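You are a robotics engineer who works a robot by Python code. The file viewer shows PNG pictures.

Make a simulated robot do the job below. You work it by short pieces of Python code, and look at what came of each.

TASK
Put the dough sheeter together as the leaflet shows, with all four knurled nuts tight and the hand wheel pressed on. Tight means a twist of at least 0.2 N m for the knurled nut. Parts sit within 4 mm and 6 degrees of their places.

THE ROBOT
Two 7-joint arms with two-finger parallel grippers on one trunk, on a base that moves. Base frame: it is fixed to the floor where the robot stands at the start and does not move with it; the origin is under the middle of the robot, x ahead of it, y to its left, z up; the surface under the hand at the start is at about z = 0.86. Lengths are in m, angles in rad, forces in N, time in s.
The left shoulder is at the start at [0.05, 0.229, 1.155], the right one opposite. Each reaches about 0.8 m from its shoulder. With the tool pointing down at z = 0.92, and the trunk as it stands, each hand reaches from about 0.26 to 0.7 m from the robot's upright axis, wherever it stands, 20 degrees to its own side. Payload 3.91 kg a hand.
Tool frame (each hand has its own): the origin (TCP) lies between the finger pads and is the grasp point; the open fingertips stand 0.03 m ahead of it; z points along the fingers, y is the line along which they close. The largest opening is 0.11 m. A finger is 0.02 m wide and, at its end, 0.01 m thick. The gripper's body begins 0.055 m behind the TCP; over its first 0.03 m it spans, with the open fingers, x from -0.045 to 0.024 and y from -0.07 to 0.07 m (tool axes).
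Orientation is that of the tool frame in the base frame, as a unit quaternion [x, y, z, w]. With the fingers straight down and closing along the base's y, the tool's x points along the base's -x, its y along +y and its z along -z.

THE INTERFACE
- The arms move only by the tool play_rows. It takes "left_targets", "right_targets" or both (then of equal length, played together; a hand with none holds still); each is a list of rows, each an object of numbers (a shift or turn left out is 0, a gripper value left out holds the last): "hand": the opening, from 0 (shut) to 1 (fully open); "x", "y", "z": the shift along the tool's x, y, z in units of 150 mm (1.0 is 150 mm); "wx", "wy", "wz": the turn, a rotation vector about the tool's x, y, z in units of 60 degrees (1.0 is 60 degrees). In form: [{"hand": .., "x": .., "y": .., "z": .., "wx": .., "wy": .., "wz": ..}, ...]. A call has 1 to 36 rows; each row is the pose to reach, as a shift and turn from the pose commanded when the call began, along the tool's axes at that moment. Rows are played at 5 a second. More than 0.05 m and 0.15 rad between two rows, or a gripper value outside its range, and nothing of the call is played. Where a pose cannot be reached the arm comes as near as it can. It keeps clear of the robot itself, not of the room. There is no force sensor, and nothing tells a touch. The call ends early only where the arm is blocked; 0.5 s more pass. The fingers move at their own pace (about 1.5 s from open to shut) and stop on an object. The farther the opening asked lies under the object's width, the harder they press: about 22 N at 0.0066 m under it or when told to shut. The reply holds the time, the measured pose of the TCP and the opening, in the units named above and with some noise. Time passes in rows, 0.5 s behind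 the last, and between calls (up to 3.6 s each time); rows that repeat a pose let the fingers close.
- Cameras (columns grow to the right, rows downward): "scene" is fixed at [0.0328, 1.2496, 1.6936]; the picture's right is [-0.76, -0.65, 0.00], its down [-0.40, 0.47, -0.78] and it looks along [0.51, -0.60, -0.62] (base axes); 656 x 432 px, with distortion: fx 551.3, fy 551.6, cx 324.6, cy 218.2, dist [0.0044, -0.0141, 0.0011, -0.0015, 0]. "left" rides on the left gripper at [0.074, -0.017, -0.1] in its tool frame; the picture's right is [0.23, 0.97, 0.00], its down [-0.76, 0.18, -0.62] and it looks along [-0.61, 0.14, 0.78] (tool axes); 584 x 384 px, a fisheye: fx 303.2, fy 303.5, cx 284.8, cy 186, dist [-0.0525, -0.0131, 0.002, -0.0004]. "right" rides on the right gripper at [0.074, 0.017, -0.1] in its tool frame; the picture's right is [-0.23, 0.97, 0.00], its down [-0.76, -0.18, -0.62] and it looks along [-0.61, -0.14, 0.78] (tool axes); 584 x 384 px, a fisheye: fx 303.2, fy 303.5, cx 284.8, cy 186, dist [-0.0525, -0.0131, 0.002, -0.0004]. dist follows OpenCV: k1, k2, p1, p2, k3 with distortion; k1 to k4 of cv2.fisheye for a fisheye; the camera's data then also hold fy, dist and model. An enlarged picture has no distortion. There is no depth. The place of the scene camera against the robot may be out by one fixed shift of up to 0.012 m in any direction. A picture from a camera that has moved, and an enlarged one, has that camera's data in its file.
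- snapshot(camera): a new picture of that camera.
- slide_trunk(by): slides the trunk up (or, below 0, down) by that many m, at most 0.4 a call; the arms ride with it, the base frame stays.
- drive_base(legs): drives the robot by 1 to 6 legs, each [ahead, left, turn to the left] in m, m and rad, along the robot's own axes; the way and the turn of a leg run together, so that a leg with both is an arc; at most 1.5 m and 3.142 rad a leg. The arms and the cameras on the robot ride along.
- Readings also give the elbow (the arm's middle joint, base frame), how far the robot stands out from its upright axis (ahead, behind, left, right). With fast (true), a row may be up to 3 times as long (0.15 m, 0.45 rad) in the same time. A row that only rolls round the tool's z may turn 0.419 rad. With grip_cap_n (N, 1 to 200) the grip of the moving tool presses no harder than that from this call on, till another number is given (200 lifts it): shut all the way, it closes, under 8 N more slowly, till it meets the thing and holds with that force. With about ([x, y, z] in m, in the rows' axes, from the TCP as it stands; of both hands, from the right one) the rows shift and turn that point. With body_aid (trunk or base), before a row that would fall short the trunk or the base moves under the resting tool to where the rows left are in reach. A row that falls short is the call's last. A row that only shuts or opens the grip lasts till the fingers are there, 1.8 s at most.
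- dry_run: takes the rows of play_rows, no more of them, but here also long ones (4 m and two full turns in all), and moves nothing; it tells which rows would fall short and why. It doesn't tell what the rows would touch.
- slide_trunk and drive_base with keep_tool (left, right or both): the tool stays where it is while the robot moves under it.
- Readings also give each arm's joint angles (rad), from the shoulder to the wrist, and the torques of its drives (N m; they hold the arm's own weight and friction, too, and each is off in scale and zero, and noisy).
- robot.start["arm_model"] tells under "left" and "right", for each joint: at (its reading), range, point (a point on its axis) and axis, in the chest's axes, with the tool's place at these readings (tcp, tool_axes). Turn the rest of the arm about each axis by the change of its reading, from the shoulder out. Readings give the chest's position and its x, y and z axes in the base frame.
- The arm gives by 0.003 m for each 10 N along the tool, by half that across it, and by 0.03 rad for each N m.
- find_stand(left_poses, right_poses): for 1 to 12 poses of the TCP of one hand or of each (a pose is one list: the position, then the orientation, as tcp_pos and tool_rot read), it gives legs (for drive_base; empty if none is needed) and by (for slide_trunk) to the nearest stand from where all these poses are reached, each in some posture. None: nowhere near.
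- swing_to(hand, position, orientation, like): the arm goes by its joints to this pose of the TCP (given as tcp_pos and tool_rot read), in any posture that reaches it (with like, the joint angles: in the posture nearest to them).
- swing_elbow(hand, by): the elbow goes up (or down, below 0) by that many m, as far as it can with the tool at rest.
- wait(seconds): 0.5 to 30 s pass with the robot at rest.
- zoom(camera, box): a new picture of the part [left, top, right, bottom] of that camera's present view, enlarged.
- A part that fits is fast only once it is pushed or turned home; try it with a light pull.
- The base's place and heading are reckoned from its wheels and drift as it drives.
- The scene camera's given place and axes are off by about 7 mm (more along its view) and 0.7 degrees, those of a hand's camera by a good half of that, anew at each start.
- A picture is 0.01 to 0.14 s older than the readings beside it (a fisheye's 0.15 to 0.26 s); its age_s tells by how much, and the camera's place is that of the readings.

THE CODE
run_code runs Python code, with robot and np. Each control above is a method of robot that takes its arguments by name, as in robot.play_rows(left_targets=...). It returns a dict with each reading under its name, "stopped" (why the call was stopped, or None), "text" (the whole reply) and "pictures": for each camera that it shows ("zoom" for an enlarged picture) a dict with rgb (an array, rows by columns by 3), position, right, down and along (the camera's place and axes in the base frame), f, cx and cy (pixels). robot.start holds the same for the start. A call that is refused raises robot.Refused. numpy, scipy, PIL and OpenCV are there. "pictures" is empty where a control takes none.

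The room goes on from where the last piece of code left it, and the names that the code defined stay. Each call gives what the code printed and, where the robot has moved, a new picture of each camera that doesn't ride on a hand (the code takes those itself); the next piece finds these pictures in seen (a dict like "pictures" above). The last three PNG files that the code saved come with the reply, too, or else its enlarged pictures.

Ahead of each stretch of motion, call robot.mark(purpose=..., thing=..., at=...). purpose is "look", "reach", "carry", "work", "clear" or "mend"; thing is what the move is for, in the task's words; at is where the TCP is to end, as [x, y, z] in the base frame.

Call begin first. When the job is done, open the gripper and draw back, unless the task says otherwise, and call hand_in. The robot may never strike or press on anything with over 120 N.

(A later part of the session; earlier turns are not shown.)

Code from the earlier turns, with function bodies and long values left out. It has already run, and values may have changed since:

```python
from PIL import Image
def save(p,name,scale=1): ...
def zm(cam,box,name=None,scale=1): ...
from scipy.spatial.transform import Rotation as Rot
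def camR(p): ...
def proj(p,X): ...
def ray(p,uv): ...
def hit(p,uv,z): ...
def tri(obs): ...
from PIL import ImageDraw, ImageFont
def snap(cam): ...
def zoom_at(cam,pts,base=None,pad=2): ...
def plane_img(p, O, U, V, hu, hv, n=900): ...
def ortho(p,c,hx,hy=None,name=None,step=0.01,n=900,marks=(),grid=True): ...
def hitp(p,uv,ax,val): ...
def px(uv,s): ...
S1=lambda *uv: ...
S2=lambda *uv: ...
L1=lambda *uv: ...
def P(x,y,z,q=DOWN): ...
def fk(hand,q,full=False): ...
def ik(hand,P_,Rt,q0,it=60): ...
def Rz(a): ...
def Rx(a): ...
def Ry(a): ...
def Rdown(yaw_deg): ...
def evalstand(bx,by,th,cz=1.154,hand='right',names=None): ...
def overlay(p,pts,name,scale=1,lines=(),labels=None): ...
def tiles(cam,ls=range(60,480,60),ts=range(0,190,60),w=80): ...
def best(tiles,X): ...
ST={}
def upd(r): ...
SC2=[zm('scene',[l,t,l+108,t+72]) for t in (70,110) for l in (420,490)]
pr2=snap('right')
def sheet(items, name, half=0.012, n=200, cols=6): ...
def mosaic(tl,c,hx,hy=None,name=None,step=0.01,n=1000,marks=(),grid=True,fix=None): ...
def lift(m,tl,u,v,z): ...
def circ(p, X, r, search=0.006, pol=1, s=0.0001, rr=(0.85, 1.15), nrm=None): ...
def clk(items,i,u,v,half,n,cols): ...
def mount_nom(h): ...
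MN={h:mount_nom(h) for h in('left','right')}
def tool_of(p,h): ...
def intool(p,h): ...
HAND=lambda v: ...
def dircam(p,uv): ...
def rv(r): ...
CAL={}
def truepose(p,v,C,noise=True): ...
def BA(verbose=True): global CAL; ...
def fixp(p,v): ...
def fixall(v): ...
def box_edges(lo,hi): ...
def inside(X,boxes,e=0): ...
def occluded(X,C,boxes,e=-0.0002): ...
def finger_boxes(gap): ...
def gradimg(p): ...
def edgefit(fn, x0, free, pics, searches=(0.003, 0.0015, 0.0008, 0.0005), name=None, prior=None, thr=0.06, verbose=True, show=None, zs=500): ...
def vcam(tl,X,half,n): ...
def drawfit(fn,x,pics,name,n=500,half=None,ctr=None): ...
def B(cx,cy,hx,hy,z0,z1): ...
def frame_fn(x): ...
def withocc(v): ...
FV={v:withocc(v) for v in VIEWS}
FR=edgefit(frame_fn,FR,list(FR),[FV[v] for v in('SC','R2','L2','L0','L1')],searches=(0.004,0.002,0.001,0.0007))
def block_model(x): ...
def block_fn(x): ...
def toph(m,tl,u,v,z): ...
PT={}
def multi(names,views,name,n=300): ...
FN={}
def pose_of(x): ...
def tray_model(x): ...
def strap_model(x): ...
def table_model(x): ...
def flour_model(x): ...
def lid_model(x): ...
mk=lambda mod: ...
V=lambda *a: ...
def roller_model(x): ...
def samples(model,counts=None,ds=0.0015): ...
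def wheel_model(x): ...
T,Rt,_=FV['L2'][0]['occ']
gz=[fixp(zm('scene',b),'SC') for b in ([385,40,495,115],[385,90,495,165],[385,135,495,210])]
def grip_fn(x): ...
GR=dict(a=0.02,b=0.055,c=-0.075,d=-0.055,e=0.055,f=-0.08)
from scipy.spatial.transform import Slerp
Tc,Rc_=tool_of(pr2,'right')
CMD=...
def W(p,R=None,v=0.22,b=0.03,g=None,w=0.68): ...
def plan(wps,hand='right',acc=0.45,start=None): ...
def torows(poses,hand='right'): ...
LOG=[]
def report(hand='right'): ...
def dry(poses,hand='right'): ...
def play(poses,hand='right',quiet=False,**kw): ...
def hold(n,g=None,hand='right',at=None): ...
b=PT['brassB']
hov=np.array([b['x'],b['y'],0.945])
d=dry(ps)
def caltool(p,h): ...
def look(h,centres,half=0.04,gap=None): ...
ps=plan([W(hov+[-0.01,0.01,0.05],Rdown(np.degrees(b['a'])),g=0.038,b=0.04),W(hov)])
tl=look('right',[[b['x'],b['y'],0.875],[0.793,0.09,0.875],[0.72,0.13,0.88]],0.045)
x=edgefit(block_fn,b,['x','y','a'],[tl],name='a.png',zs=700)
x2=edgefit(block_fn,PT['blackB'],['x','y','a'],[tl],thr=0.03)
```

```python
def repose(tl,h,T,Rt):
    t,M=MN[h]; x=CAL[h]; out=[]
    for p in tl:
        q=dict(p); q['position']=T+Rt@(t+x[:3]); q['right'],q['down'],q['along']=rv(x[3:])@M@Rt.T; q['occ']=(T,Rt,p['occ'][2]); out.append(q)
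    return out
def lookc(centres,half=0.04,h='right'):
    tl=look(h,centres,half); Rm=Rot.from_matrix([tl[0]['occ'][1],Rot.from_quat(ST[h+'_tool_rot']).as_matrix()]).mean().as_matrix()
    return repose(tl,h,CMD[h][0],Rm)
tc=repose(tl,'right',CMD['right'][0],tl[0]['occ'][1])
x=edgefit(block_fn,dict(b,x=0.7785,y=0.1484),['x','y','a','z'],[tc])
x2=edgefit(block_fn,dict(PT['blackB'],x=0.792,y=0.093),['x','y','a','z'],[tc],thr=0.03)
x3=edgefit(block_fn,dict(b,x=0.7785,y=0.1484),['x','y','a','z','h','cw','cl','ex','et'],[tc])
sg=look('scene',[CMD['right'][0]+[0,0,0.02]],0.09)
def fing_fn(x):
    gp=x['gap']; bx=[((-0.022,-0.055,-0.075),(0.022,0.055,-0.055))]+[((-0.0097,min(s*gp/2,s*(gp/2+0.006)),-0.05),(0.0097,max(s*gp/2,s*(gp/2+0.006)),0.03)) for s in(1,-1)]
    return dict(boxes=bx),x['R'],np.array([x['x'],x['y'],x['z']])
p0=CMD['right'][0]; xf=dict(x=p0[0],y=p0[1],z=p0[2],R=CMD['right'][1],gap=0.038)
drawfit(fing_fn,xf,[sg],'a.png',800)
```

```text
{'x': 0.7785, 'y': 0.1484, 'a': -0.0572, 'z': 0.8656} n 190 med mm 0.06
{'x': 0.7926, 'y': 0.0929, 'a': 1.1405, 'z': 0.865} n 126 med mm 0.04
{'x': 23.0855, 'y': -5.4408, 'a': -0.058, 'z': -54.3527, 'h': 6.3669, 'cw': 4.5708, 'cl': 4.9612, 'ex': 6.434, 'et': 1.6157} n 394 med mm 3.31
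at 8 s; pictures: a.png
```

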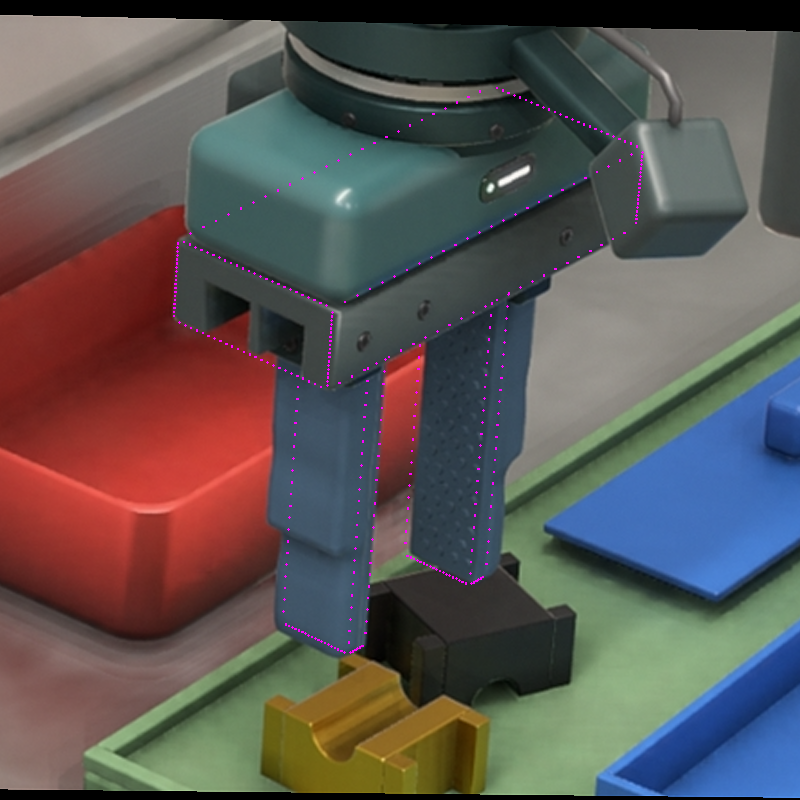

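```python
def fpt(x,y,z,F=None):
    F=F or FR; return Rz(F['a'])@np.array([x,y,0])+[F['x'],F['y'],z]
FYAW=np.degrees(FR['a'])
def grasp(p,R,width,v=0.08,pre=None,squeeze=0.009,**kw):
    ps=plan((pre or [W(np.array(p)+[0,0,0.018],R,v=0.12,b=0.01)])+[W(p,R,v=v)])
    ps+=hold(1,at=ps[-1])+hold(1,max(0,width-squeeze),at=ps[-1])
    return play(ps,**kw)
grasp([0.778,0.1492,0.9072],Rdown(np.degrees(-0.0572)),0.032)
print(ST['right_finger_gap'])
```

```text
t 9.3 tcp [0.7779 0.1506 0.9078] err mm [-0.1  1.4  0.6] mrad [-0.1 -2.   1.2] gap 0.0318 q [1.321, 0.564, -1.698, 0.857, -1.566, 1.234, -2.482] tau [15.92, 2.03, 3.85, 0.53, 0.28, -0.11, -0.09] cz 1.2659 stopped None
0.0318
at 9 s; pictures: scene
```

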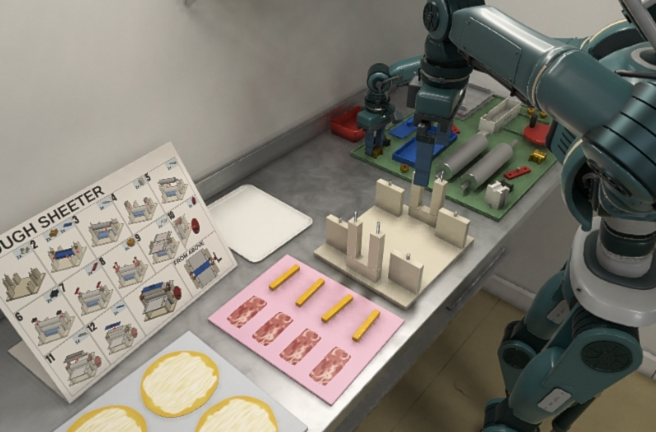

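```python
def go(wps,purpose,thing,hand='right',check=True,**kw):
    ps=plan(wps,hand)
    if check:
        d=dry(ps,hand)
        if 'every row is in reach' not in d['text']: print(d['text']); raise RuntimeError('reach')
    robot.mark(purpose=purpose,thing=thing,at=[float(a) for a in ps[-1][0]])
    return play(ps,hand,**kw)
p0=CMD['right'][0]; RF=Rdown(FYAW)
go([W(p0+[0,0,0.05],v=0.15,b=0.03),W([0.66,0.34,1.06],RF,b=0.08),W(fpt(0,FR['py'],1.095),RF,b=0.025),W(fpt(0,FR['py'],1.048),v=0.1)],'carry','brass bearing block')
tl=lookc([fpt(0,FR['py'],1.0),fpt(-0.03,FR['py'],0.96),fpt(0.03,FR['py']-0.03,0.93)],0.04)
save(snap('right'),'a.png',1.7)
```

```text
t 13.2 tcp [0.5107 0.5539 1.0481] err mm [1.1 1.6 0.1] mrad [ 2.   2.  -3.9] gap 0.0318 q [1.564, -0.262, -1.658, 1.012, -1.531, 1.492, -1.559] tau [14.31, -0.07, 4.87, -0.15, 0.18, -0.22, -0.09] cz 1.2635 stopped None
at 13 s; pictures: scene, a.png
```

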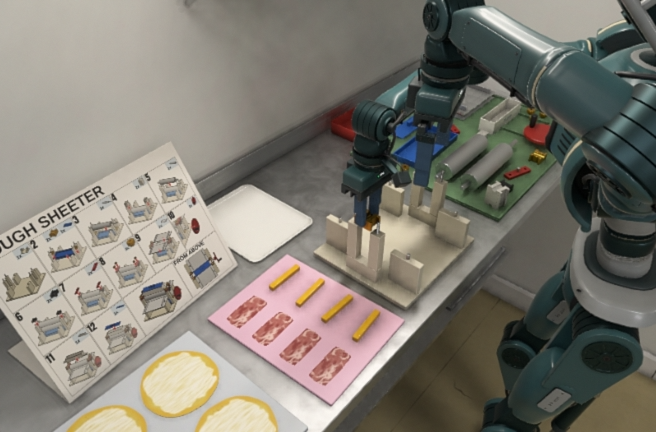

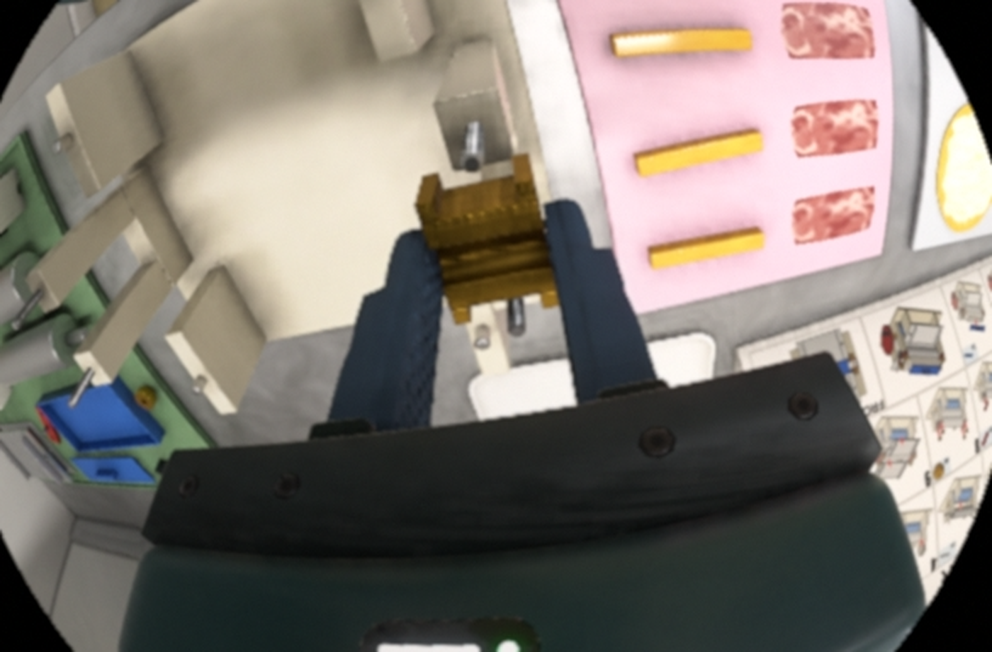

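```python
FR.update(zt=1.0265,zq=0.9603,qx=0.0885,rx=0.0,ry=0.0)
FOCC=[]   # boxes (frame axes) of parts already built in
def frame_fn(x):
    b=[B(0,0,x['bx'],x['by'],x['zb']-0.009,x['zb'])]; c=[]; oc=list(FOCC)+list(x.get('occ',[]))
    for s in(1,-1):
        b.append(B(0,s*x['py'],x['px']+x['pw'],x['pt'],x['zb'],x['zs']))
        for r in(1,-1):
            b.append(B(r*x['px'],s*x['py'],x['pw'],x['pt'],x['zs'],x['zp'])); b.append(B(r*x['wx'],s*x['wy'],x['ww'],x['wt'],x['zb'],x['zw']))
            c.append(((r*0.0281,s*x['py'],x['zt']),0.0021,2)); c.append(((r*x['qx'],s*x['wy'],x['zq']),0.0026,2))
            oc.append(B(r*0.0281,s*x['py'],.0035,.0035,x['zp']+.0005,x['zt']-.001)); oc.append(B(r*x['qx'],s*x['wy'],.0045,.0045,x['zw']+.0005,x['zq']-.001))
    R=Rx(x['rx'])@Ry(x['ry'])@Rz(x['a']); o=np.array([0,0,1.0])
    return dict(boxes=b,circles=c,occ=oc),R,np.array([x['x'],x['y'],x.get('dz',0)])+o-R@o
def pose_of(x): return Rx(x.get('rx',0))@Ry(x.get('ry',0))@Rz(x['a']),np.array([x['x'],x['y'],x['z']])
def block_fn(x): return (block_model(x),*pose_of(x))
def toF(X,F): 
    _,R,t=frame_fn(F); return R.T@(np.array(X)-t)
def aabb(fn,x,F,m=0.001):
    mod,R,t=fn(x); out=[]
    for lo,hi in mod['boxes']+mod.get('occ',[]):
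        c=np.array([[a,b_,c_] for a in(lo[0],hi[0]) for b_ in(lo[1],hi[1]) for c_ in(lo[2],hi[2])])@R.T+t
        c=np.array([toF(k,F) for k in c]); out.append((c.min(0)-m,c.max(0)+m))
    return out
def fitframe(tl,held=None,name=None,F0=None,**kw):
    F=dict(F0 or FR); F.setdefault('dz',0.0); F['occ']=aabb(*held,F) if held else []
    return edgefit(frame_fn,F,['x','y','a','dz','rx','ry'],[tl],searches=kw.pop('searches',(0.003,0.0015,0.0008,0.0006)),prior=dict(x=.004,y=.004,dz=.001,a=.002,rx=.0008,ry=.0008),**kw)
def showfits(fits,pics,ctr,half,name,n=600):
    im=Image.new('RGB',(n*len(pics),n))
    for i,tl in enumerate(pics):
        q=vcam(tl,ctr,half,n); a=Image.fromarray(q['rgb']); d=ImageDraw.Draw(a)
        for (fn,x),col in zip(fits[i] if isinstance(fits[0],list) else fits,[(255,0,255),(0,255,255),(0,255,0),(255,255,0)]*3):
            m,R,t=fn(x); Pm,Tm,ok,cn=samples(m,ds=0.001); X=Pm@R.T+t; k=ok&~occluded(Pm,R.T@(q['position']-t),m['boxes']+m.get('occ',[]))
            if 'occ' in tl[0]:
                T,Rt,gap=tl[0]['occ']; k&=~occluded((X-T)@Rt,Rt.T@(q['position']-T),finger_boxes(gap))
            for u,v in proj(q,X[k]): d.ellipse([u-.8,v-.8,u+.8,v+.8],fill=col)
        im.paste(a,(i*n,0))
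    im.save(name)
tl+=lookc([fpt(0,-FR['py'],0.97),fpt(-0.08,-0.09,0.93),fpt(0.08,-0.09,0.93),fpt(0.08,0.09,0.95)],0.06)
p0=CMD['right'][0]
hb=edgefit(block_fn,dict(b,x=p0[0],y=p0[1],z=p0[2]-0.0416,a=FR['a'],h=0.0196,rx=0,ry=0),['x','y','z','a','rx','ry'],[tl],prior=dict(z=.001,rx=.01,ry=.01),searches=(0.002,0.001,0.0005,0.0004))
F=fitframe(tl,(block_fn,hb))
print('block in frame',toF([hb['x'],hb['y'],hb['z']],F)-[0,FR['py'],0],hb['a']-F['a'])
sg=look('scene',[fpt(0,FR['py'],1.0)],0.1); lg=look('left',[fpt(0,FR['py'],1.0)],0.06)
for t_ in sg+lg: t_['occ']=(p0,CMD['right'][1],0.032)
hb2=edgefit(block_fn,hb,['x','y','z','a'],[sg,lg],searches=(0.002,0.001,0.0006)); print('block in frame (scene+left)',toF([hb2['x'],hb2['y'],hb2['z']],FR)-[0,FR['py'],0])
showfits([[(block_fn,hb),(frame_fn,F)],[(block_fn,hb2),(frame_fn,FR)],[(block_fn,hb2),(frame_fn,FR)]],[tl,sg,lg],fpt(0,FR['py'],1.0),0.05,'a.png',550)
```

```text
{'x': 0.5096, 'y': 0.552, 'z': 1.0063, 'a': -0.0216, 'rx': 0.0012, 'ry': 0.0507} n 163 med mm 0.05
{'x': 0.5081, 'y': 0.4353, 'a': -0.0128, 'dz': 0.0001, 'rx': -0.0008, 'ry': 0.0017} n 1139 med mm 0.16
block in frame [-0.     -0.0017  1.0063] -0.008838391300267374
{'x': 0.508, 'y': 0.5531, 'z': 1.0085, 'a': -0.0271} n 203 med mm 0.17
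block in frame (scene+left) [-0.0016  0.0008  1.0085]
at 13 s; pictures: a.png
```

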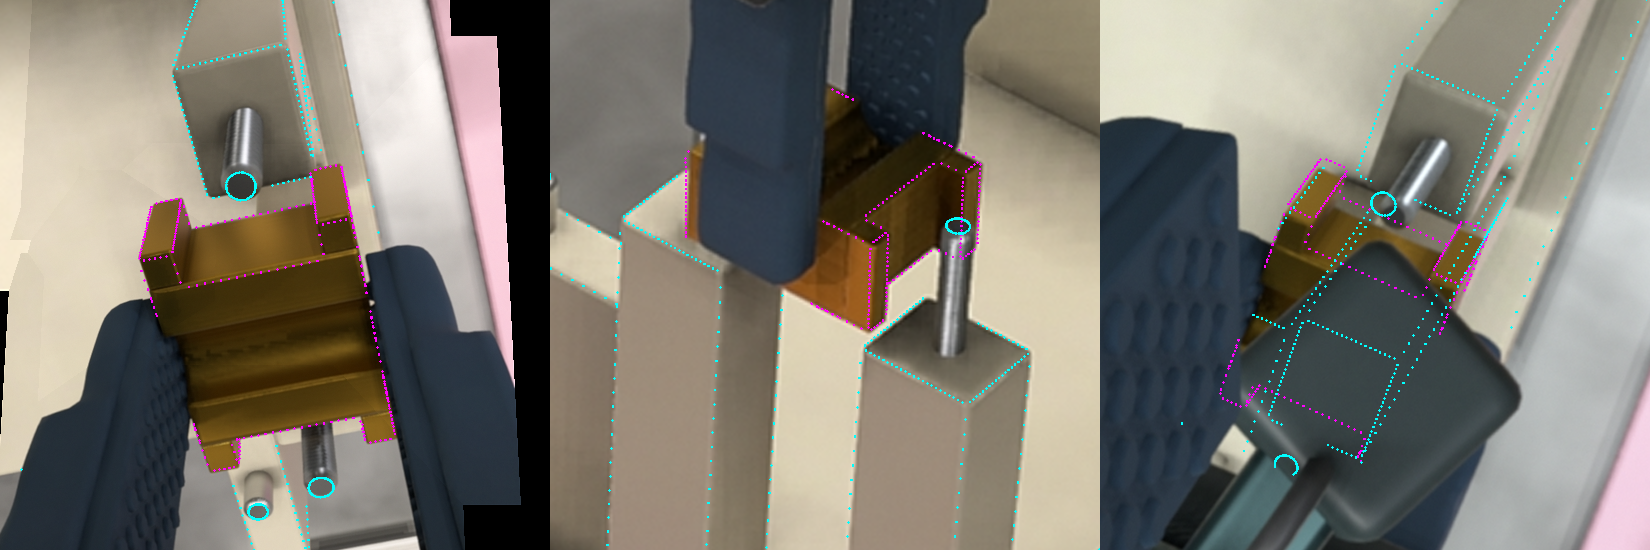

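```python
def toworld(tl,F):
    # re-pose tiles so that the frame they see (F) coincides with FR
    _,R1_,t1=frame_fn(F); _,R2_,t2=frame_fn(FR); Q=R2_@R1_.T; s=t2-Q@t1; out=[]
    for p in tl:
        q=dict(p); q['position']=Q@p['position']+s; q['right'],q['down'],q['along']=camR(p)@Q.T
        if 'occ' in p: q['occ']=(Q@p['occ'][0]+s,Q@p['occ'][1],p['occ'][2])
        out.append(q)
    return out
tw=toworld(tl,F)
for ry in (0,0.05):
    h3=edgefit(block_fn,dict(hb,x=0.5096,y=0.5506,z=1.0063,ry=ry),['x','y','z','a','rx','ry'],[tw,sg],searches=(0.0015,0.001,0.0005,0.0004))
    print(toF([h3['x'],h3['y'],h3['z']],FR)-[0,FR['py'],0])
    edgefit(block_fn,dict(hb,x=0.5096,y=0.5506,z=1.0063,ry=ry),['x','y','z','a','rx','ry'],[sg],searches=(0.0015,0.001,0.0005,0.0004),prior=dict(z=0.001))
showfits([(block_fn,h3),(frame_fn,FR)],[tw,sg],fpt(0,FR['py'],1.012),0.032,'a.png',750)
```

```text
{'x': 0.5098, 'y': 0.5507, 'z': 1.0062, 'a': -0.0179, 'rx': 0.0058, 'ry': 0.023} n 281 med mm 0.08
[ 0.0002 -0.0016  1.0062]
{'x': 0.5102, 'y': 0.5508, 'z': 1.0064, 'a': -0.0087, 'rx': 0.0204, 'ry': 0.0064} n 113 med mm 0.11
{'x': 0.5098, 'y': 0.5507, 'z': 1.0062, 'a': -0.018, 'rx': 0.0058, 'ry': 0.0234} n 282 med mm 0.08
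[ 0.0002 -0.0016  1.0062]
{'x': 0.5101, 'y': 0.5509, 'z': 1.0064, 'a': -0.0091, 'rx': 0.019, 'ry': 0.0073} n 112 med mm 0.11
at 13 s; pictures: a.png
```

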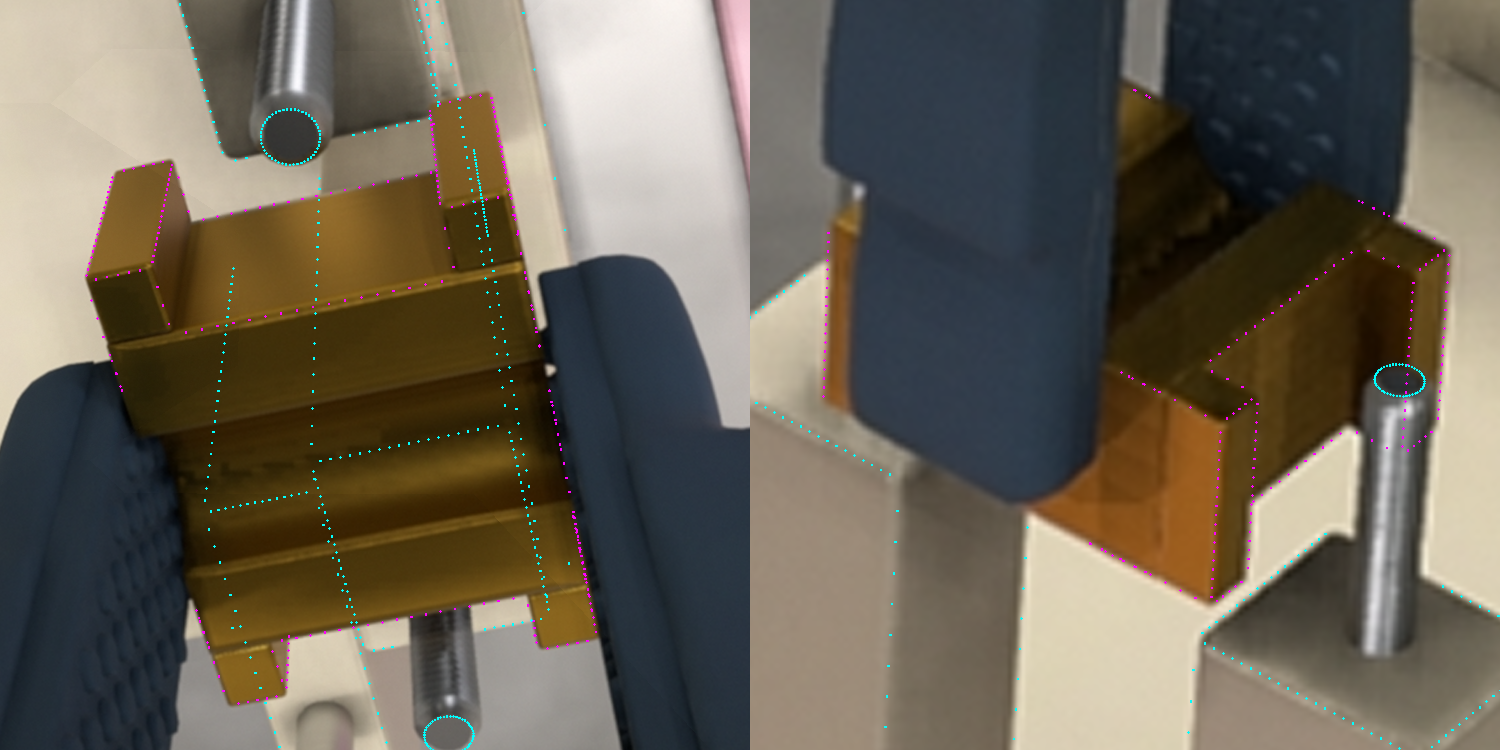

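```python
T,Rt,_=FV['L2'][0]['occ']
def grip_fn(x): return dict(boxes=[((-x['a'],-x['b'],x['c']),(x['a'],x['b'],x['d'])),((-x['t'],-x['e'],x['u']),(x['t'],x['e'],x['c'])),((-0.045,-x['w'],x['g']),(-0.02,x['w'],x['f']))]),Rt,T
GR=dict(a=0.022,b=0.055,c=-0.075,d=-0.055,e=0.052,t=0.024,u=-0.108,f=-0.068,w=0.025,g=-0.105)
GR=edgefit(grip_fn,GR,['a','b','c','f','w','g'],[gz],searches=(0.004,0.002,0.001),thr=0.03)
showfits([(grip_fn,GR)],[gz],T+[0.02,0,0.07],0.07,'a.png',800)
```

```text
{'a': 0.0236, 'b': 0.0532, 'c': -0.0751, 'f': -0.0666, 'w': 0.0267, 'g': -0.1021} n 285 med mm 0.18
at 13 s; pictures: a.png
```

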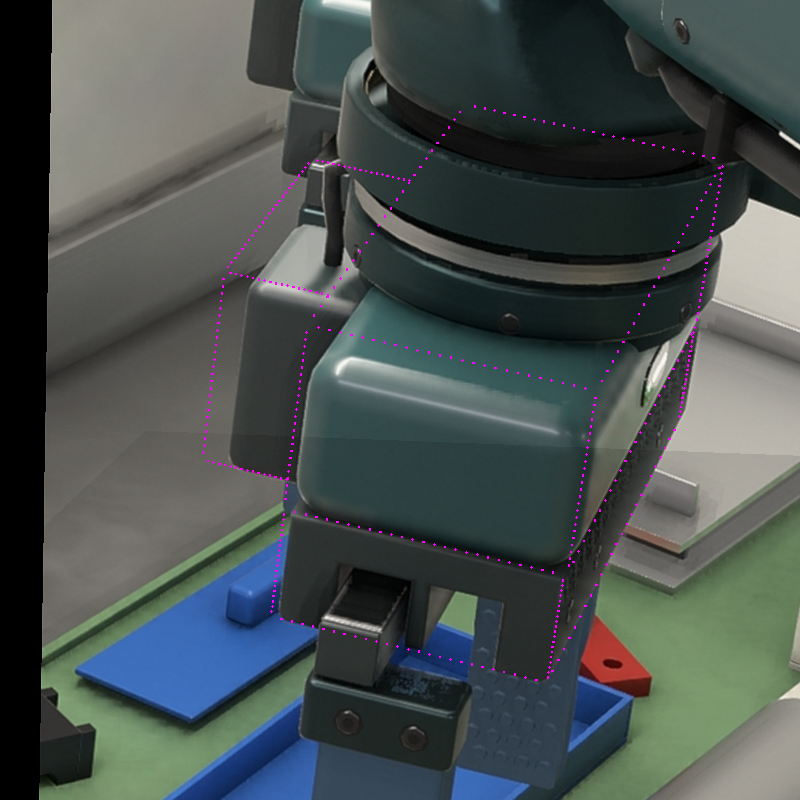

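```python
p0=CMD['right'][0]; d=np.array([-0.0003,0.0016,0]); Rn=Rz(0.003)@CMD['right'][1]
go([W(p0+d+[0,0,-0.003],Rn,v=0.03,b=0.001),W(p0+d+[0,0,-0.016],v=0.03,b=0),W([p0[0]+d[0],p0[1]+d[1],0.9738],v=0.07)],'carry','brass bearing block')
sg=look('scene',[fpt(0,FR['py'],0.97)],0.1)
showfits([(frame_fn,FR)],[sg],fpt(0,FR['py'],0.975),0.08,'a.png',750)
```

```text
t 15.1 tcp [0.5081 0.5557 0.9729] err mm [-1.2  1.8 -0.9] mrad [2.  2.  5.1] gap 0.0318 q [1.431, -0.297, -1.749, 0.932, -1.597, 1.381, -1.595] tau [14.79, -0.93, 4.59, 0.78, 0.14, -0.21, -0.05] cz 1.2635 stopped None
at 15 s; pictures: scene, a.png
```

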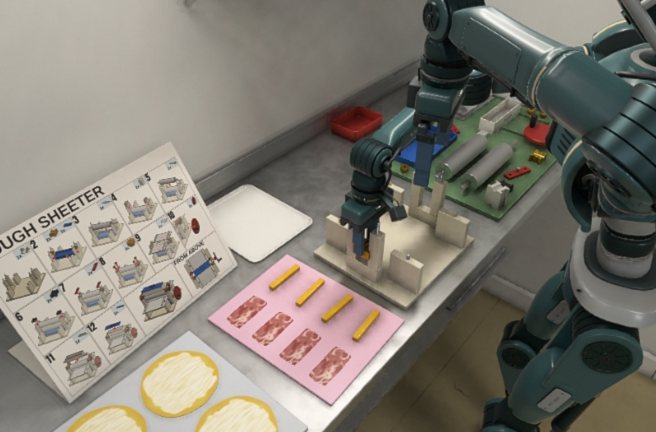

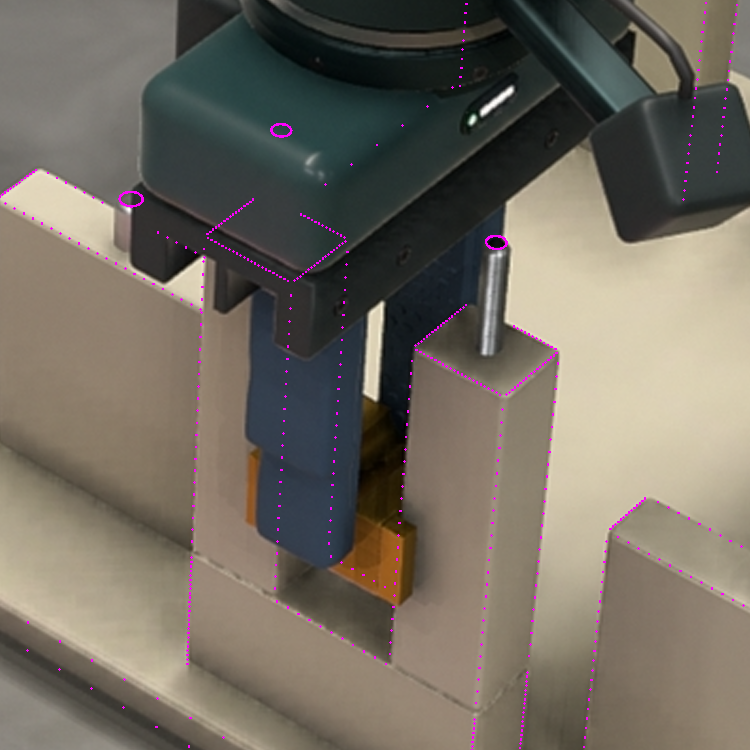

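```python
robot.mark(purpose='clear',thing='brass bearing block',at=[float(a) for a in CMD['right'][0]])
play(hold(1,0.039))
sg=look('scene',[fpt(0,FR['py'],0.93)],0.1)
c=fpt(0,FR['py'],FR['zs']); SEAT={'brassL':dict(b,x=c[0],y=c[1],z=c[2],a=FR['a'],h=0.0196,rx=0,ry=0)}
showfits([(block_fn,SEAT['brassL'])],[sg],fpt(0,FR['py'],0.925),0.04,'a.png',600)
```

```text
t 15.7 tcp [0.5078 0.5558 0.9731] err mm [-1.5  1.9 -0.7] mrad [2.  2.  5.1] gap 0.0388 q [1.431, -0.297, -1.747, 0.932, -1.597, 1.381, -1.595] tau [14.56, -0.7, 4.32, 0.64, 0.25, -0.08, -0.08] cz 1.2635 stopped None
at 16 s; pictures: scene, a.png
```

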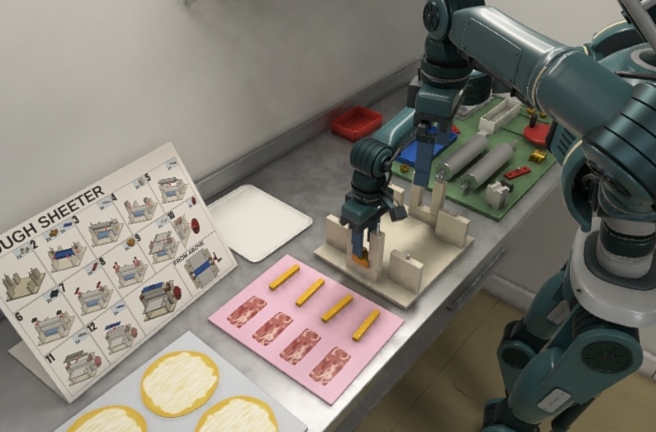

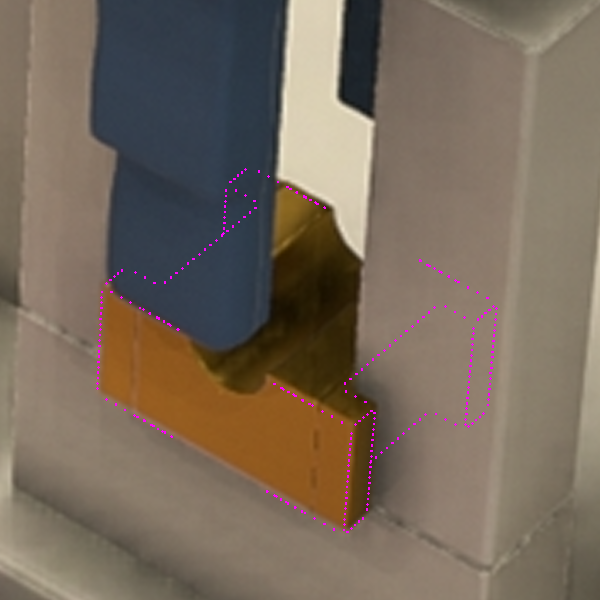

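```python
FOCC+=aabb(block_fn,SEAT['brassL'],FR)
t2=look('right',[fpt(0,FR['py'],0.95),fpt(-0.03,FR['py'],0.99),fpt(-0.06,0.09,0.93),fpt(0,-FR['py'],0.95),fpt(0.08,-0.09,0.93)],0.04)
print('cam-derived err',(t2[0]['occ'][0]-CMD['right'][0])*1e3,Rot.from_matrix(t2[0]['occ'][1]@CMD['right'][1].T).as_rotvec()*1e3)
t2=repose(t2,'right',CMD['right'][0],t2[0]['occ'][1])
F2=fitframe(t2); tw2=toworld(t2,F2)
print('true-cmd now',(tw2[0]['occ'][0]-CMD['right'][0])*1e3,Rot.from_matrix(tw2[0]['occ'][1]@CMD['right'][1].T).as_rotvec()*1e3)
print('true-cmd at hover',(tw[0]['occ'][0]-tl[0]['occ'][0])*1e3,Rot.from_matrix(tw[0]['occ'][1]@RF.T).as_rotvec()*1e3)
showfits([(frame_fn,F2)],[t2],fpt(-0.01,FR['py'],0.95),0.06,'a.png',600)
```

```text
cam-derived err [-0.0434  0.5924  0.0194] [2.131  1.9427 2.0524]
{'x': 0.5084, 'y': 0.4354, 'a': -0.0112, 'dz': 0.0014, 'rx': -0.0014, 'ry': 0.0005} n 566 med mm 0.12
true-cmd now [-0.0789 -1.5184 -1.2214] [3.5548 1.4217 1.1707]
true-cmd at hover [-0.0971 -1.4633  0.036 ] [ 3.4248  0.6927 -4.3415]
at 16 s; pictures: a.png
```

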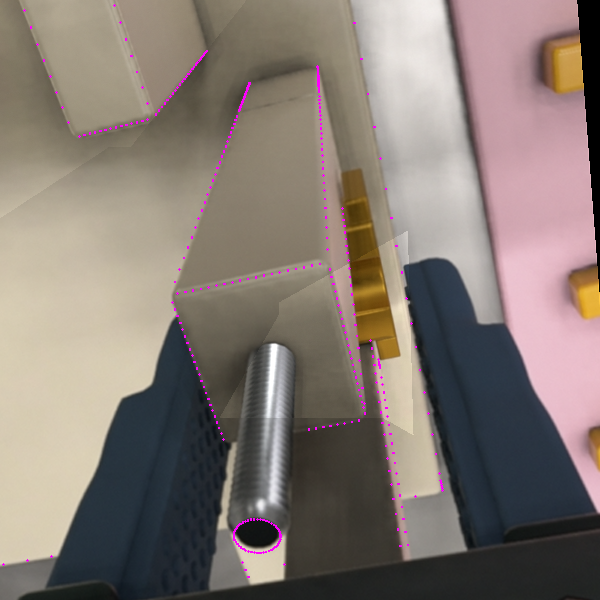

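```python
OFF=np.array([-0.0002,0.0017,0])
def cpos(k,z): return np.array([PT[k]['x'],PT[k]['y'],z])+OFF*[1,1,0]
def cfit(k,tl,free=('x','y','a','z'),name='a.png',**kw):
    x0=dict(PT[k]); x0['x']+=OFF[0]; x0['y']+=OFF[1]
    x=edgefit(FN.get(k,block_fn),x0,list(free),[tl],prior=dict(z=0.001),name=name,zs=600,**kw); print('shift mm',np.round([(x[c]-x0[c])*1e3 for c in 'xyza'],1)); return x
p0=CMD['right'][0]; a=PT['brassA']; Ra=Rdown(np.degrees(a['a'])-180)
go([W([p0[0],p0[1],1.10],v=0.18,b=0.03),W([0.53,0.27,1.10],Rdown(-35),b=0.1),W([0.50,0.0,1.03],Rdown(-75),b=0.08),W(cpos('brassA',0.985),Ra,b=0.03),W(cpos('brassA',0.942),v=0.15)],'reach','brass bearing block')
tl=lookc([cpos('brassA',0.875)],0.045); x=cfit('brassA',tl)
```

```text
t 20.7 tcp [ 0.4126 -0.1268  0.941 ] err mm [-0.9  1.  -1. ] mrad [0.  0.  4.7] gap 0.0388 q [1.503, 2.166, -2.046, 2.264, -1.899, 1.145, -1.058] tau [-1.6, 1.08, 4.22, 2.07, 0.14, -0.11, -0.05] cz 1.2604 stopped None
{'x': 0.4132, 'y': -0.1258, 'a': 1.5088, 'z': 0.865} n 223 med mm 0.07
shift mm [-0.3  2.1 -0.  -0.7]
at 21 s; pictures: scene, a.png
```

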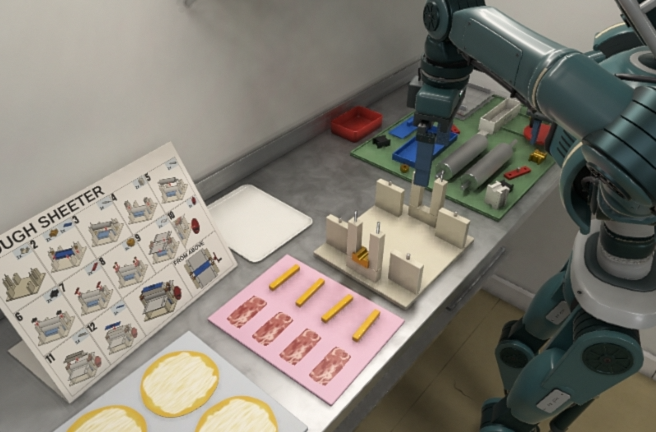

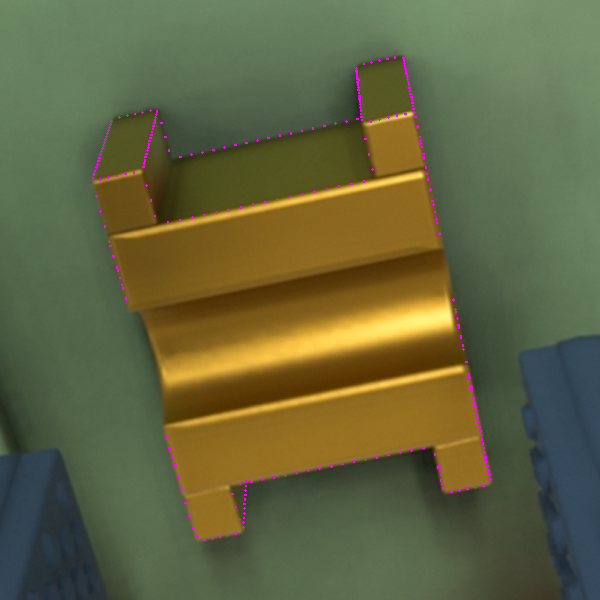

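```python
def cf(x,y,z): return fpt(x,y,z)+OFF
grasp([x['x'],x['y'],0.9076],Rdown(np.degrees(x['a'])-180),0.032)
assert 0.030<ST['right_finger_gap']<0.033
p0=CMD['right'][0]
go([W(p0+[0,0,0.06],v=0.15,b=0.03),W([0.50,0.0,1.03],Rdown(-60),b=0.08),W([0.525,0.2,1.095],Rdown(-15),b=0.06),W(cf(0,-FR['py'],1.095),RF,b=0.025),W(cf(0,-FR['py'],1.048),v=0.1)],'carry','brass bearing block')
def slotlook(sg_,z=1.0):
    return lookc([fpt(0,sg_*FR['py'],z),fpt(-0.03,sg_*FR['py'],0.96)],0.04)+lookc([fpt(0,-sg_*FR['py'],0.97),fpt(-0.08,-0.09,0.93),fpt(0.08,-0.09,0.93),fpt(0.08,0.09,0.93),fpt(-0.08,0.09,0.93)],0.055)
def F0():
    F=dict(FR); F['x']+=OFF[0]; F['y']+=OFF[1]; return F
def alignblock(sg_,k,drop,h):
    tl=slotlook(sg_,CMD['right'][0][2]-drop+h*0.5); p0=CMD['right'][0]
    hb=edgefit(block_fn,dict(PT[k],x=p0[0],y=p0[1],z=p0[2]-drop,a=FR['a'],h=h,rx=0,ry=0),['x','y','z','a'],[tl],prior=dict(z=.0005),searches=(0.0015,0.001,0.0005,0.0004),thr=0.03)
    F=fitframe(tl,(block_fn,hb),F0=F0())
    e=toF([hb['x'],hb['y'],hb['z']],F)-[0,sg_*FR['py'],0]; print('block in frame',e,'yaw',hb['a']-F['a'])
    tw=toworld(tl,F); sg=look('scene',[fpt(0,sg_*FR['py'],1.01)],0.1)
    for t_ in sg: t_['occ']=tw[0]['occ']
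    c=fpt(e[0],e[1]+sg_*FR['py'],e[2]); hw=dict(hb,x=c[0],y=c[1],z=c[2],a=hb['a']-F['a']+FR['a'])
    showfits([(block_fn,hw),(frame_fn,FR)],[tw,sg],fpt(0,sg_*FR['py'],e[2]+h*0.4),0.02+h*0.6,'a.png',650)
    return e,hb['a']-F['a']
e,ya=alignblock(-1,'brassA',0.0426,0.0196)
```

```text
t 22.2 tcp [ 0.413  -0.1246  0.9072] err mm [-0.2  1.2 -0.4] mrad [1.5 1.4 5.5] gap 0.0319 q [1.525, 2.096, -2.187, 2.206, -1.979, 1.044, -1.004] tau [-1.15, 0.64, 3.69, 1.89, 0.2, -0.03, -0.07] cz 1.2613 stopped None
t 26.4 tcp [0.5072 0.3193 1.0475] err mm [ 0.6  2.2 -0.5] mrad [0.  0.  0.1] gap 0.0319 q [1.628, 0.52, -1.716, 1.988, -1.573, 1.445, -1.37] tau [13.44, 0.04, 6.19, 0.09, 0.3, -0.04, -0.04] cz 1.2626 stopped None
{'x': 0.5071, 'y': 0.3167, 'z': 1.0061, 'a': -0.0168} n 170 med mm 0.07
{'x': 0.5073, 'y': 0.4358, 'a': -0.0105, 'dz': -0.0002, 'rx': -0.0024, 'ry': 0.0002} n 925 med mm 0.14
block in frame [ 0.0011 -0.0006  1.006 ] yaw -0.006295666048670502
at 26 s; pictures: scene, a.png
```

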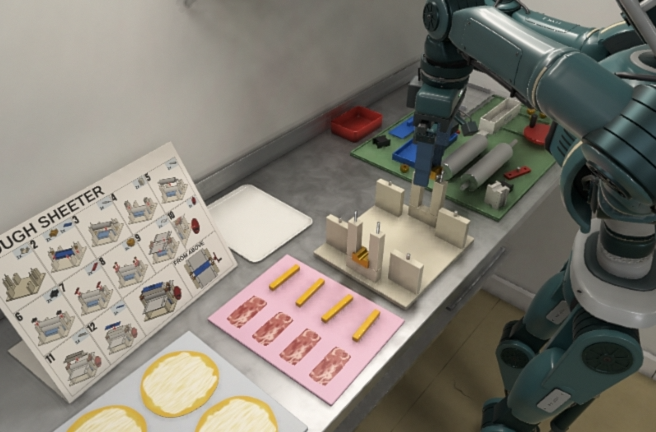

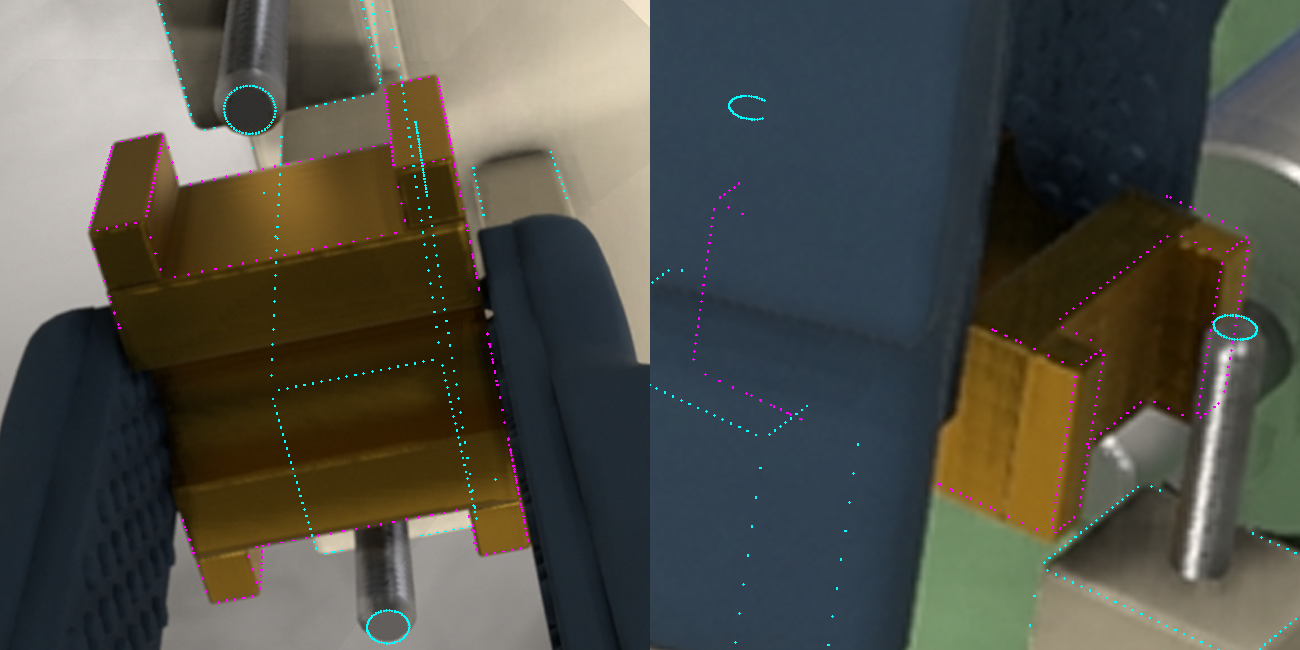

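```python
def lower(e,ya,zend,thing,zin=0.016,v=0.07,vin=0.03,**kw):
    p0=CMD['right'][0]; d=-Rz(FR['a'])@np.array([e[0],e[1],0]); Rn=Rz(-ya)@CMD['right'][1]
    wps=[W(p0+d+[0,0,-0.003],Rn,v=vin,b=0.001)]
    if p0[2]-zin>zend+0.004: wps+=[W(p0+d+[0,0,-zin],v=vin,b=0),W([p0[0]+d[0],p0[1]+d[1],zend],v=v)]
    else: wps+=[W([p0[0]+d[0],p0[1]+d[1],zend],v=vin)]
    return go(wps,'carry',thing,**kw)
def release(g,thing):
    robot.mark(purpose='clear',thing=thing,at=[float(a) for a in CMD['right'][0]]); return play(hold(1,g))
def zerr(): return ST['right_tcp_pos'][2]-CMD['right'][0][2]
lower(e,ya*0.7,0.9742,'brass bearing block')
if zerr()<0.003:
    release(0.039,'brass bearing block')
c=fpt(0,-FR['py'],FR['zs']); SEAT['brassR']=dict(SEAT['brassL'],x=c[0],y=c[1])
sg=look('scene',[fpt(0,-FR['py'],0.93)],0.1)
showfits([(block_fn,SEAT['brassR'])],[sg],fpt(0,-FR['py'],0.925),0.04,'a.png',600)
```

```text
t 28.4 tcp [0.5056 0.3195 0.973 ] err mm [ 0.1  1.8 -1.2] mrad [0.  0.  1.7] gap 0.0319 q [1.508, 0.492, -1.824, 1.943, -1.73, 1.33, -1.367] tau [12.87, 0.66, 5.67, 1.25, 0.19, -0.17, -0.06] cz 1.2614 stopped None
t 29.0 tcp [0.5055 0.3202 0.9746] err mm [0.  2.5 0.4] mrad [0.  0.  1.7] gap 0.039 q [1.51, 0.492, -1.822, 1.943, -1.726, 1.332, -1.367] tau [12.78, 1.03, 5.24, 1.14, 0.22, -0.1, -0.08] cz 1.2615 stopped None
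at 29 s; pictures: scene, a.png
```

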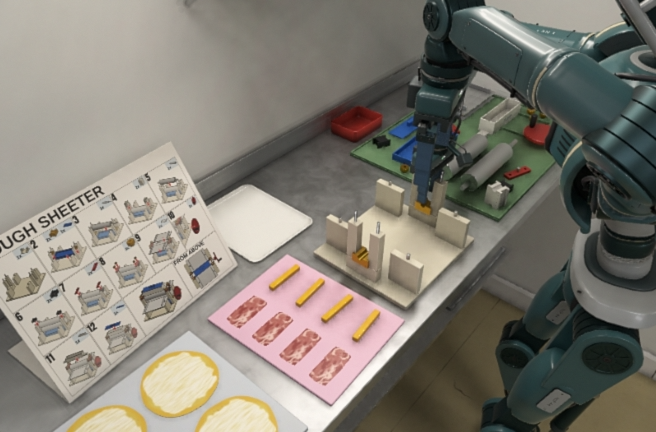

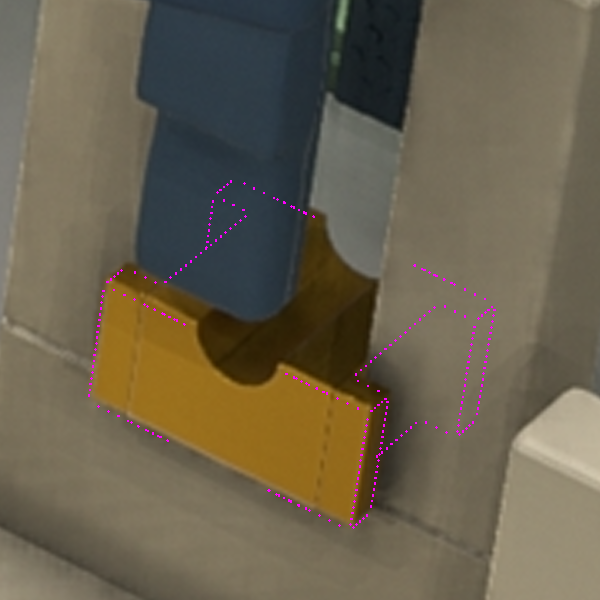

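```python
FOCC+=aabb(block_fn,SEAT['brassR'],FR)
OFF=np.array([-0.0005,0.0022,0])
p0=CMD['right'][0]; a=PT['tray']; Ra=Rdown(np.degrees(a['a'])-90)
go([W([p0[0],p0[1],1.095],v=0.18,b=0.028),W([0.58,0.19,1.07],Rdown(-40),g=0.075,b=0.06),W(cpos('tray',0.985),Ra,g=0.102,b=0.03),W(cpos('tray',0.942),v=0.15)],'reach','blue tray')
c=cpos('tray',0.88); tl=lookc([c+[0,0.08,0],c+[0,0.03,0],c+[0,-0.05,0],c+[0.04,0.08,0],c+[-0.04,0.08,0]],0.055); x=cfit('tray',tl)
```

```text
t 33.0 tcp [0.6795 0.0299 0.9416] err mm [-0.9  1.5 -0.4] mrad [ 1.3  4.3 -3.1] gap 0.1021 q [1.433, 1.119, -1.81, 1.541, -1.62, 1.21, -0.88] tau [10.91, 2.31, 5.32, 0.64, 0.11, -0.22, -0.09] cz 1.266 stopped None
{'x': 0.6809, 'y': 0.0277, 'a': 0.0412, 'z': 0.87} n 74 med mm 0.11
shift mm [ 0.5 -0.7  5.   1.4]
at 33 s; pictures: scene, a.png
```

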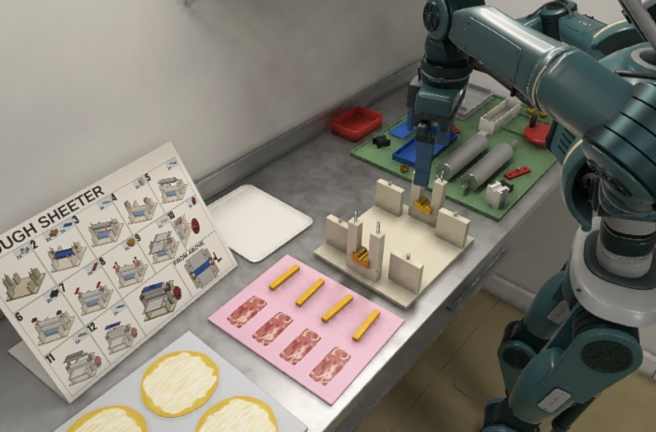

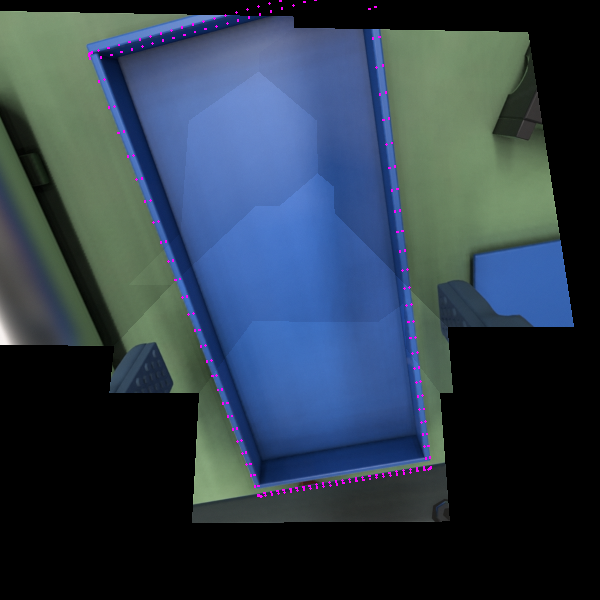

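```python
tl+=lookc([c+[0.04,0.1,0],c+[-0.04,0.1,0],c+[0.0,-0.1,0]],0.03)
x0=dict(PT['tray'],x=0.6805,y=0.0295,w=0.0028,fl=0.003)
x=edgefit(FN['tray'],x0,['x','y','a','hx','hy','w'],[tl],searches=(0.0015,0.001,0.0006))
showfits([(FN['tray'],x)],[tl],c+[-0.02,0.085,0],0.04,'a.png',600); showfits([(FN['tray'],x)],[tl],c+[0,-0.07,0],0.07,'b.png',600)
```

```text
{'x': 0.6628, 'y': 0.4813, 'a': 0.0392, 'hx': 0.0445, 'hy': -0.349, 'w': 0.003} n 48 med mm 0.04
at 33 s; pictures: a.png, b.png
```

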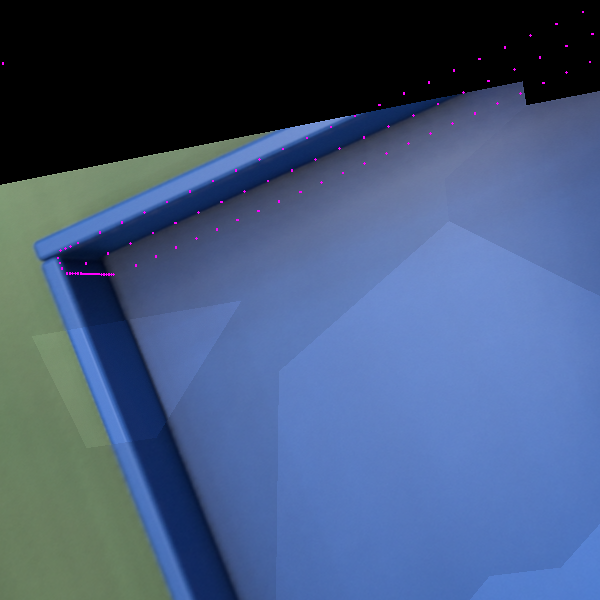

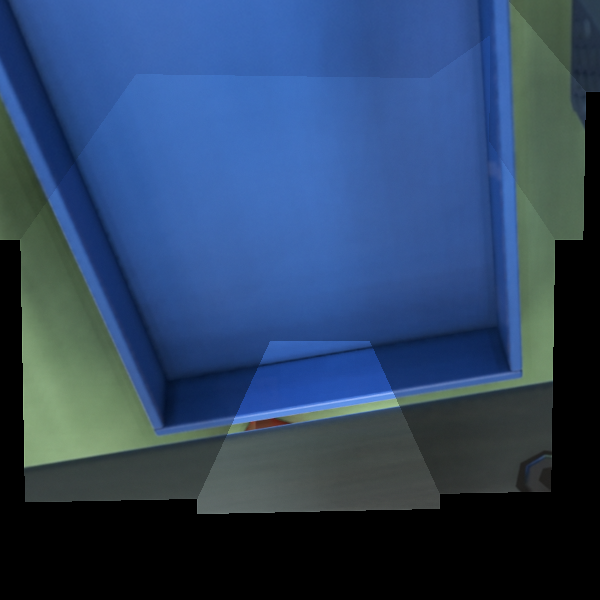

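```python
qa=vcam(tl,c+[-0.02,0.085,0],0.04,600); qb=vcam(tl,c+[0,-0.07,0],0.07,600)
A=hit(qa,(34,245),0.8847); B1=hit(qb,(156,434),0.8847); B2=hit(qb,(522,377),0.8847); print(A,B1,B2,np.linalg.norm(A-B1),np.linalg.norm(B1-B2),(A+B2)/2)
import inspect
def samples(model,counts=None,ds=0.0015):
    P_=[];T=[];ok=[];cn=[];j=0; boxes=model['boxes']
    for lo,hi in boxes:
        for p,q,nb,nc in box_edges(lo,hi):
            L=np.linalg.norm(q-p); n=counts[j] if counts is not None else int(min(model.get('cap',40),max(2,L/ds))); cn.append(n); j+=1
            t=(np.arange(n)+1)/(n+1); X=p+t[:,None]*(q-p); P_.append(X); T.append(np.tile((q-p)/L,(n,1)))
            if counts is None:
                e=0.0002; ok.append(~(inside(X+e*(nb-nc),boxes)|inside(X+e*(nc-nb),boxes)|inside(X+e*(nb+nc),boxes)))
    for c,r,ax in model.get('circles',[]):
        th=np.linspace(0,2*np.pi,48,endpoint=False); u=np.eye(3)[(ax+1)%3]; v=np.eye(3)[(ax+2)%3]
        P_.append(np.array(c)+r*(np.cos(th)[:,None]*u+np.sin(th)[:,None]*v)); T.append(-np.sin(th)[:,None]*u+np.cos(th)[:,None]*v); ok.append(np.ones(48,bool))
    P_=np.vstack(P_); T=np.vstack(T)
    if counts is not None: return P_,T
    ok=np.concatenate(ok)
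    if 'skip' in model: ok&=~model['skip'](P_)
    return P_,T,ok,cn
m=(A+B2)/2
x=edgefit(FN['tray'],dict(x0,x=m[0],y=m[1],a=0.039,hx=0.045,hy=0.1045,w=0.003),['x','y','a','hx','hy'],[tl],searches=(0.001,0.0006),prior=dict(hy=0.001),name='a.png',zs=700)
```

```text
[0.6294 0.1329 0.8847] [ 0.6376 -0.0766  0.8847] [ 0.7316 -0.0734  0.8847] 0.20966238967885806 0.09398676826042035 [0.6805 0.0297 0.8847]
{'x': 0.6805, 'y': 0.0297, 'a': 0.0387, 'hx': 0.0445, 'hy': 0.1045} n 119 med mm 0.07
at 33 s; pictures: a.png
```

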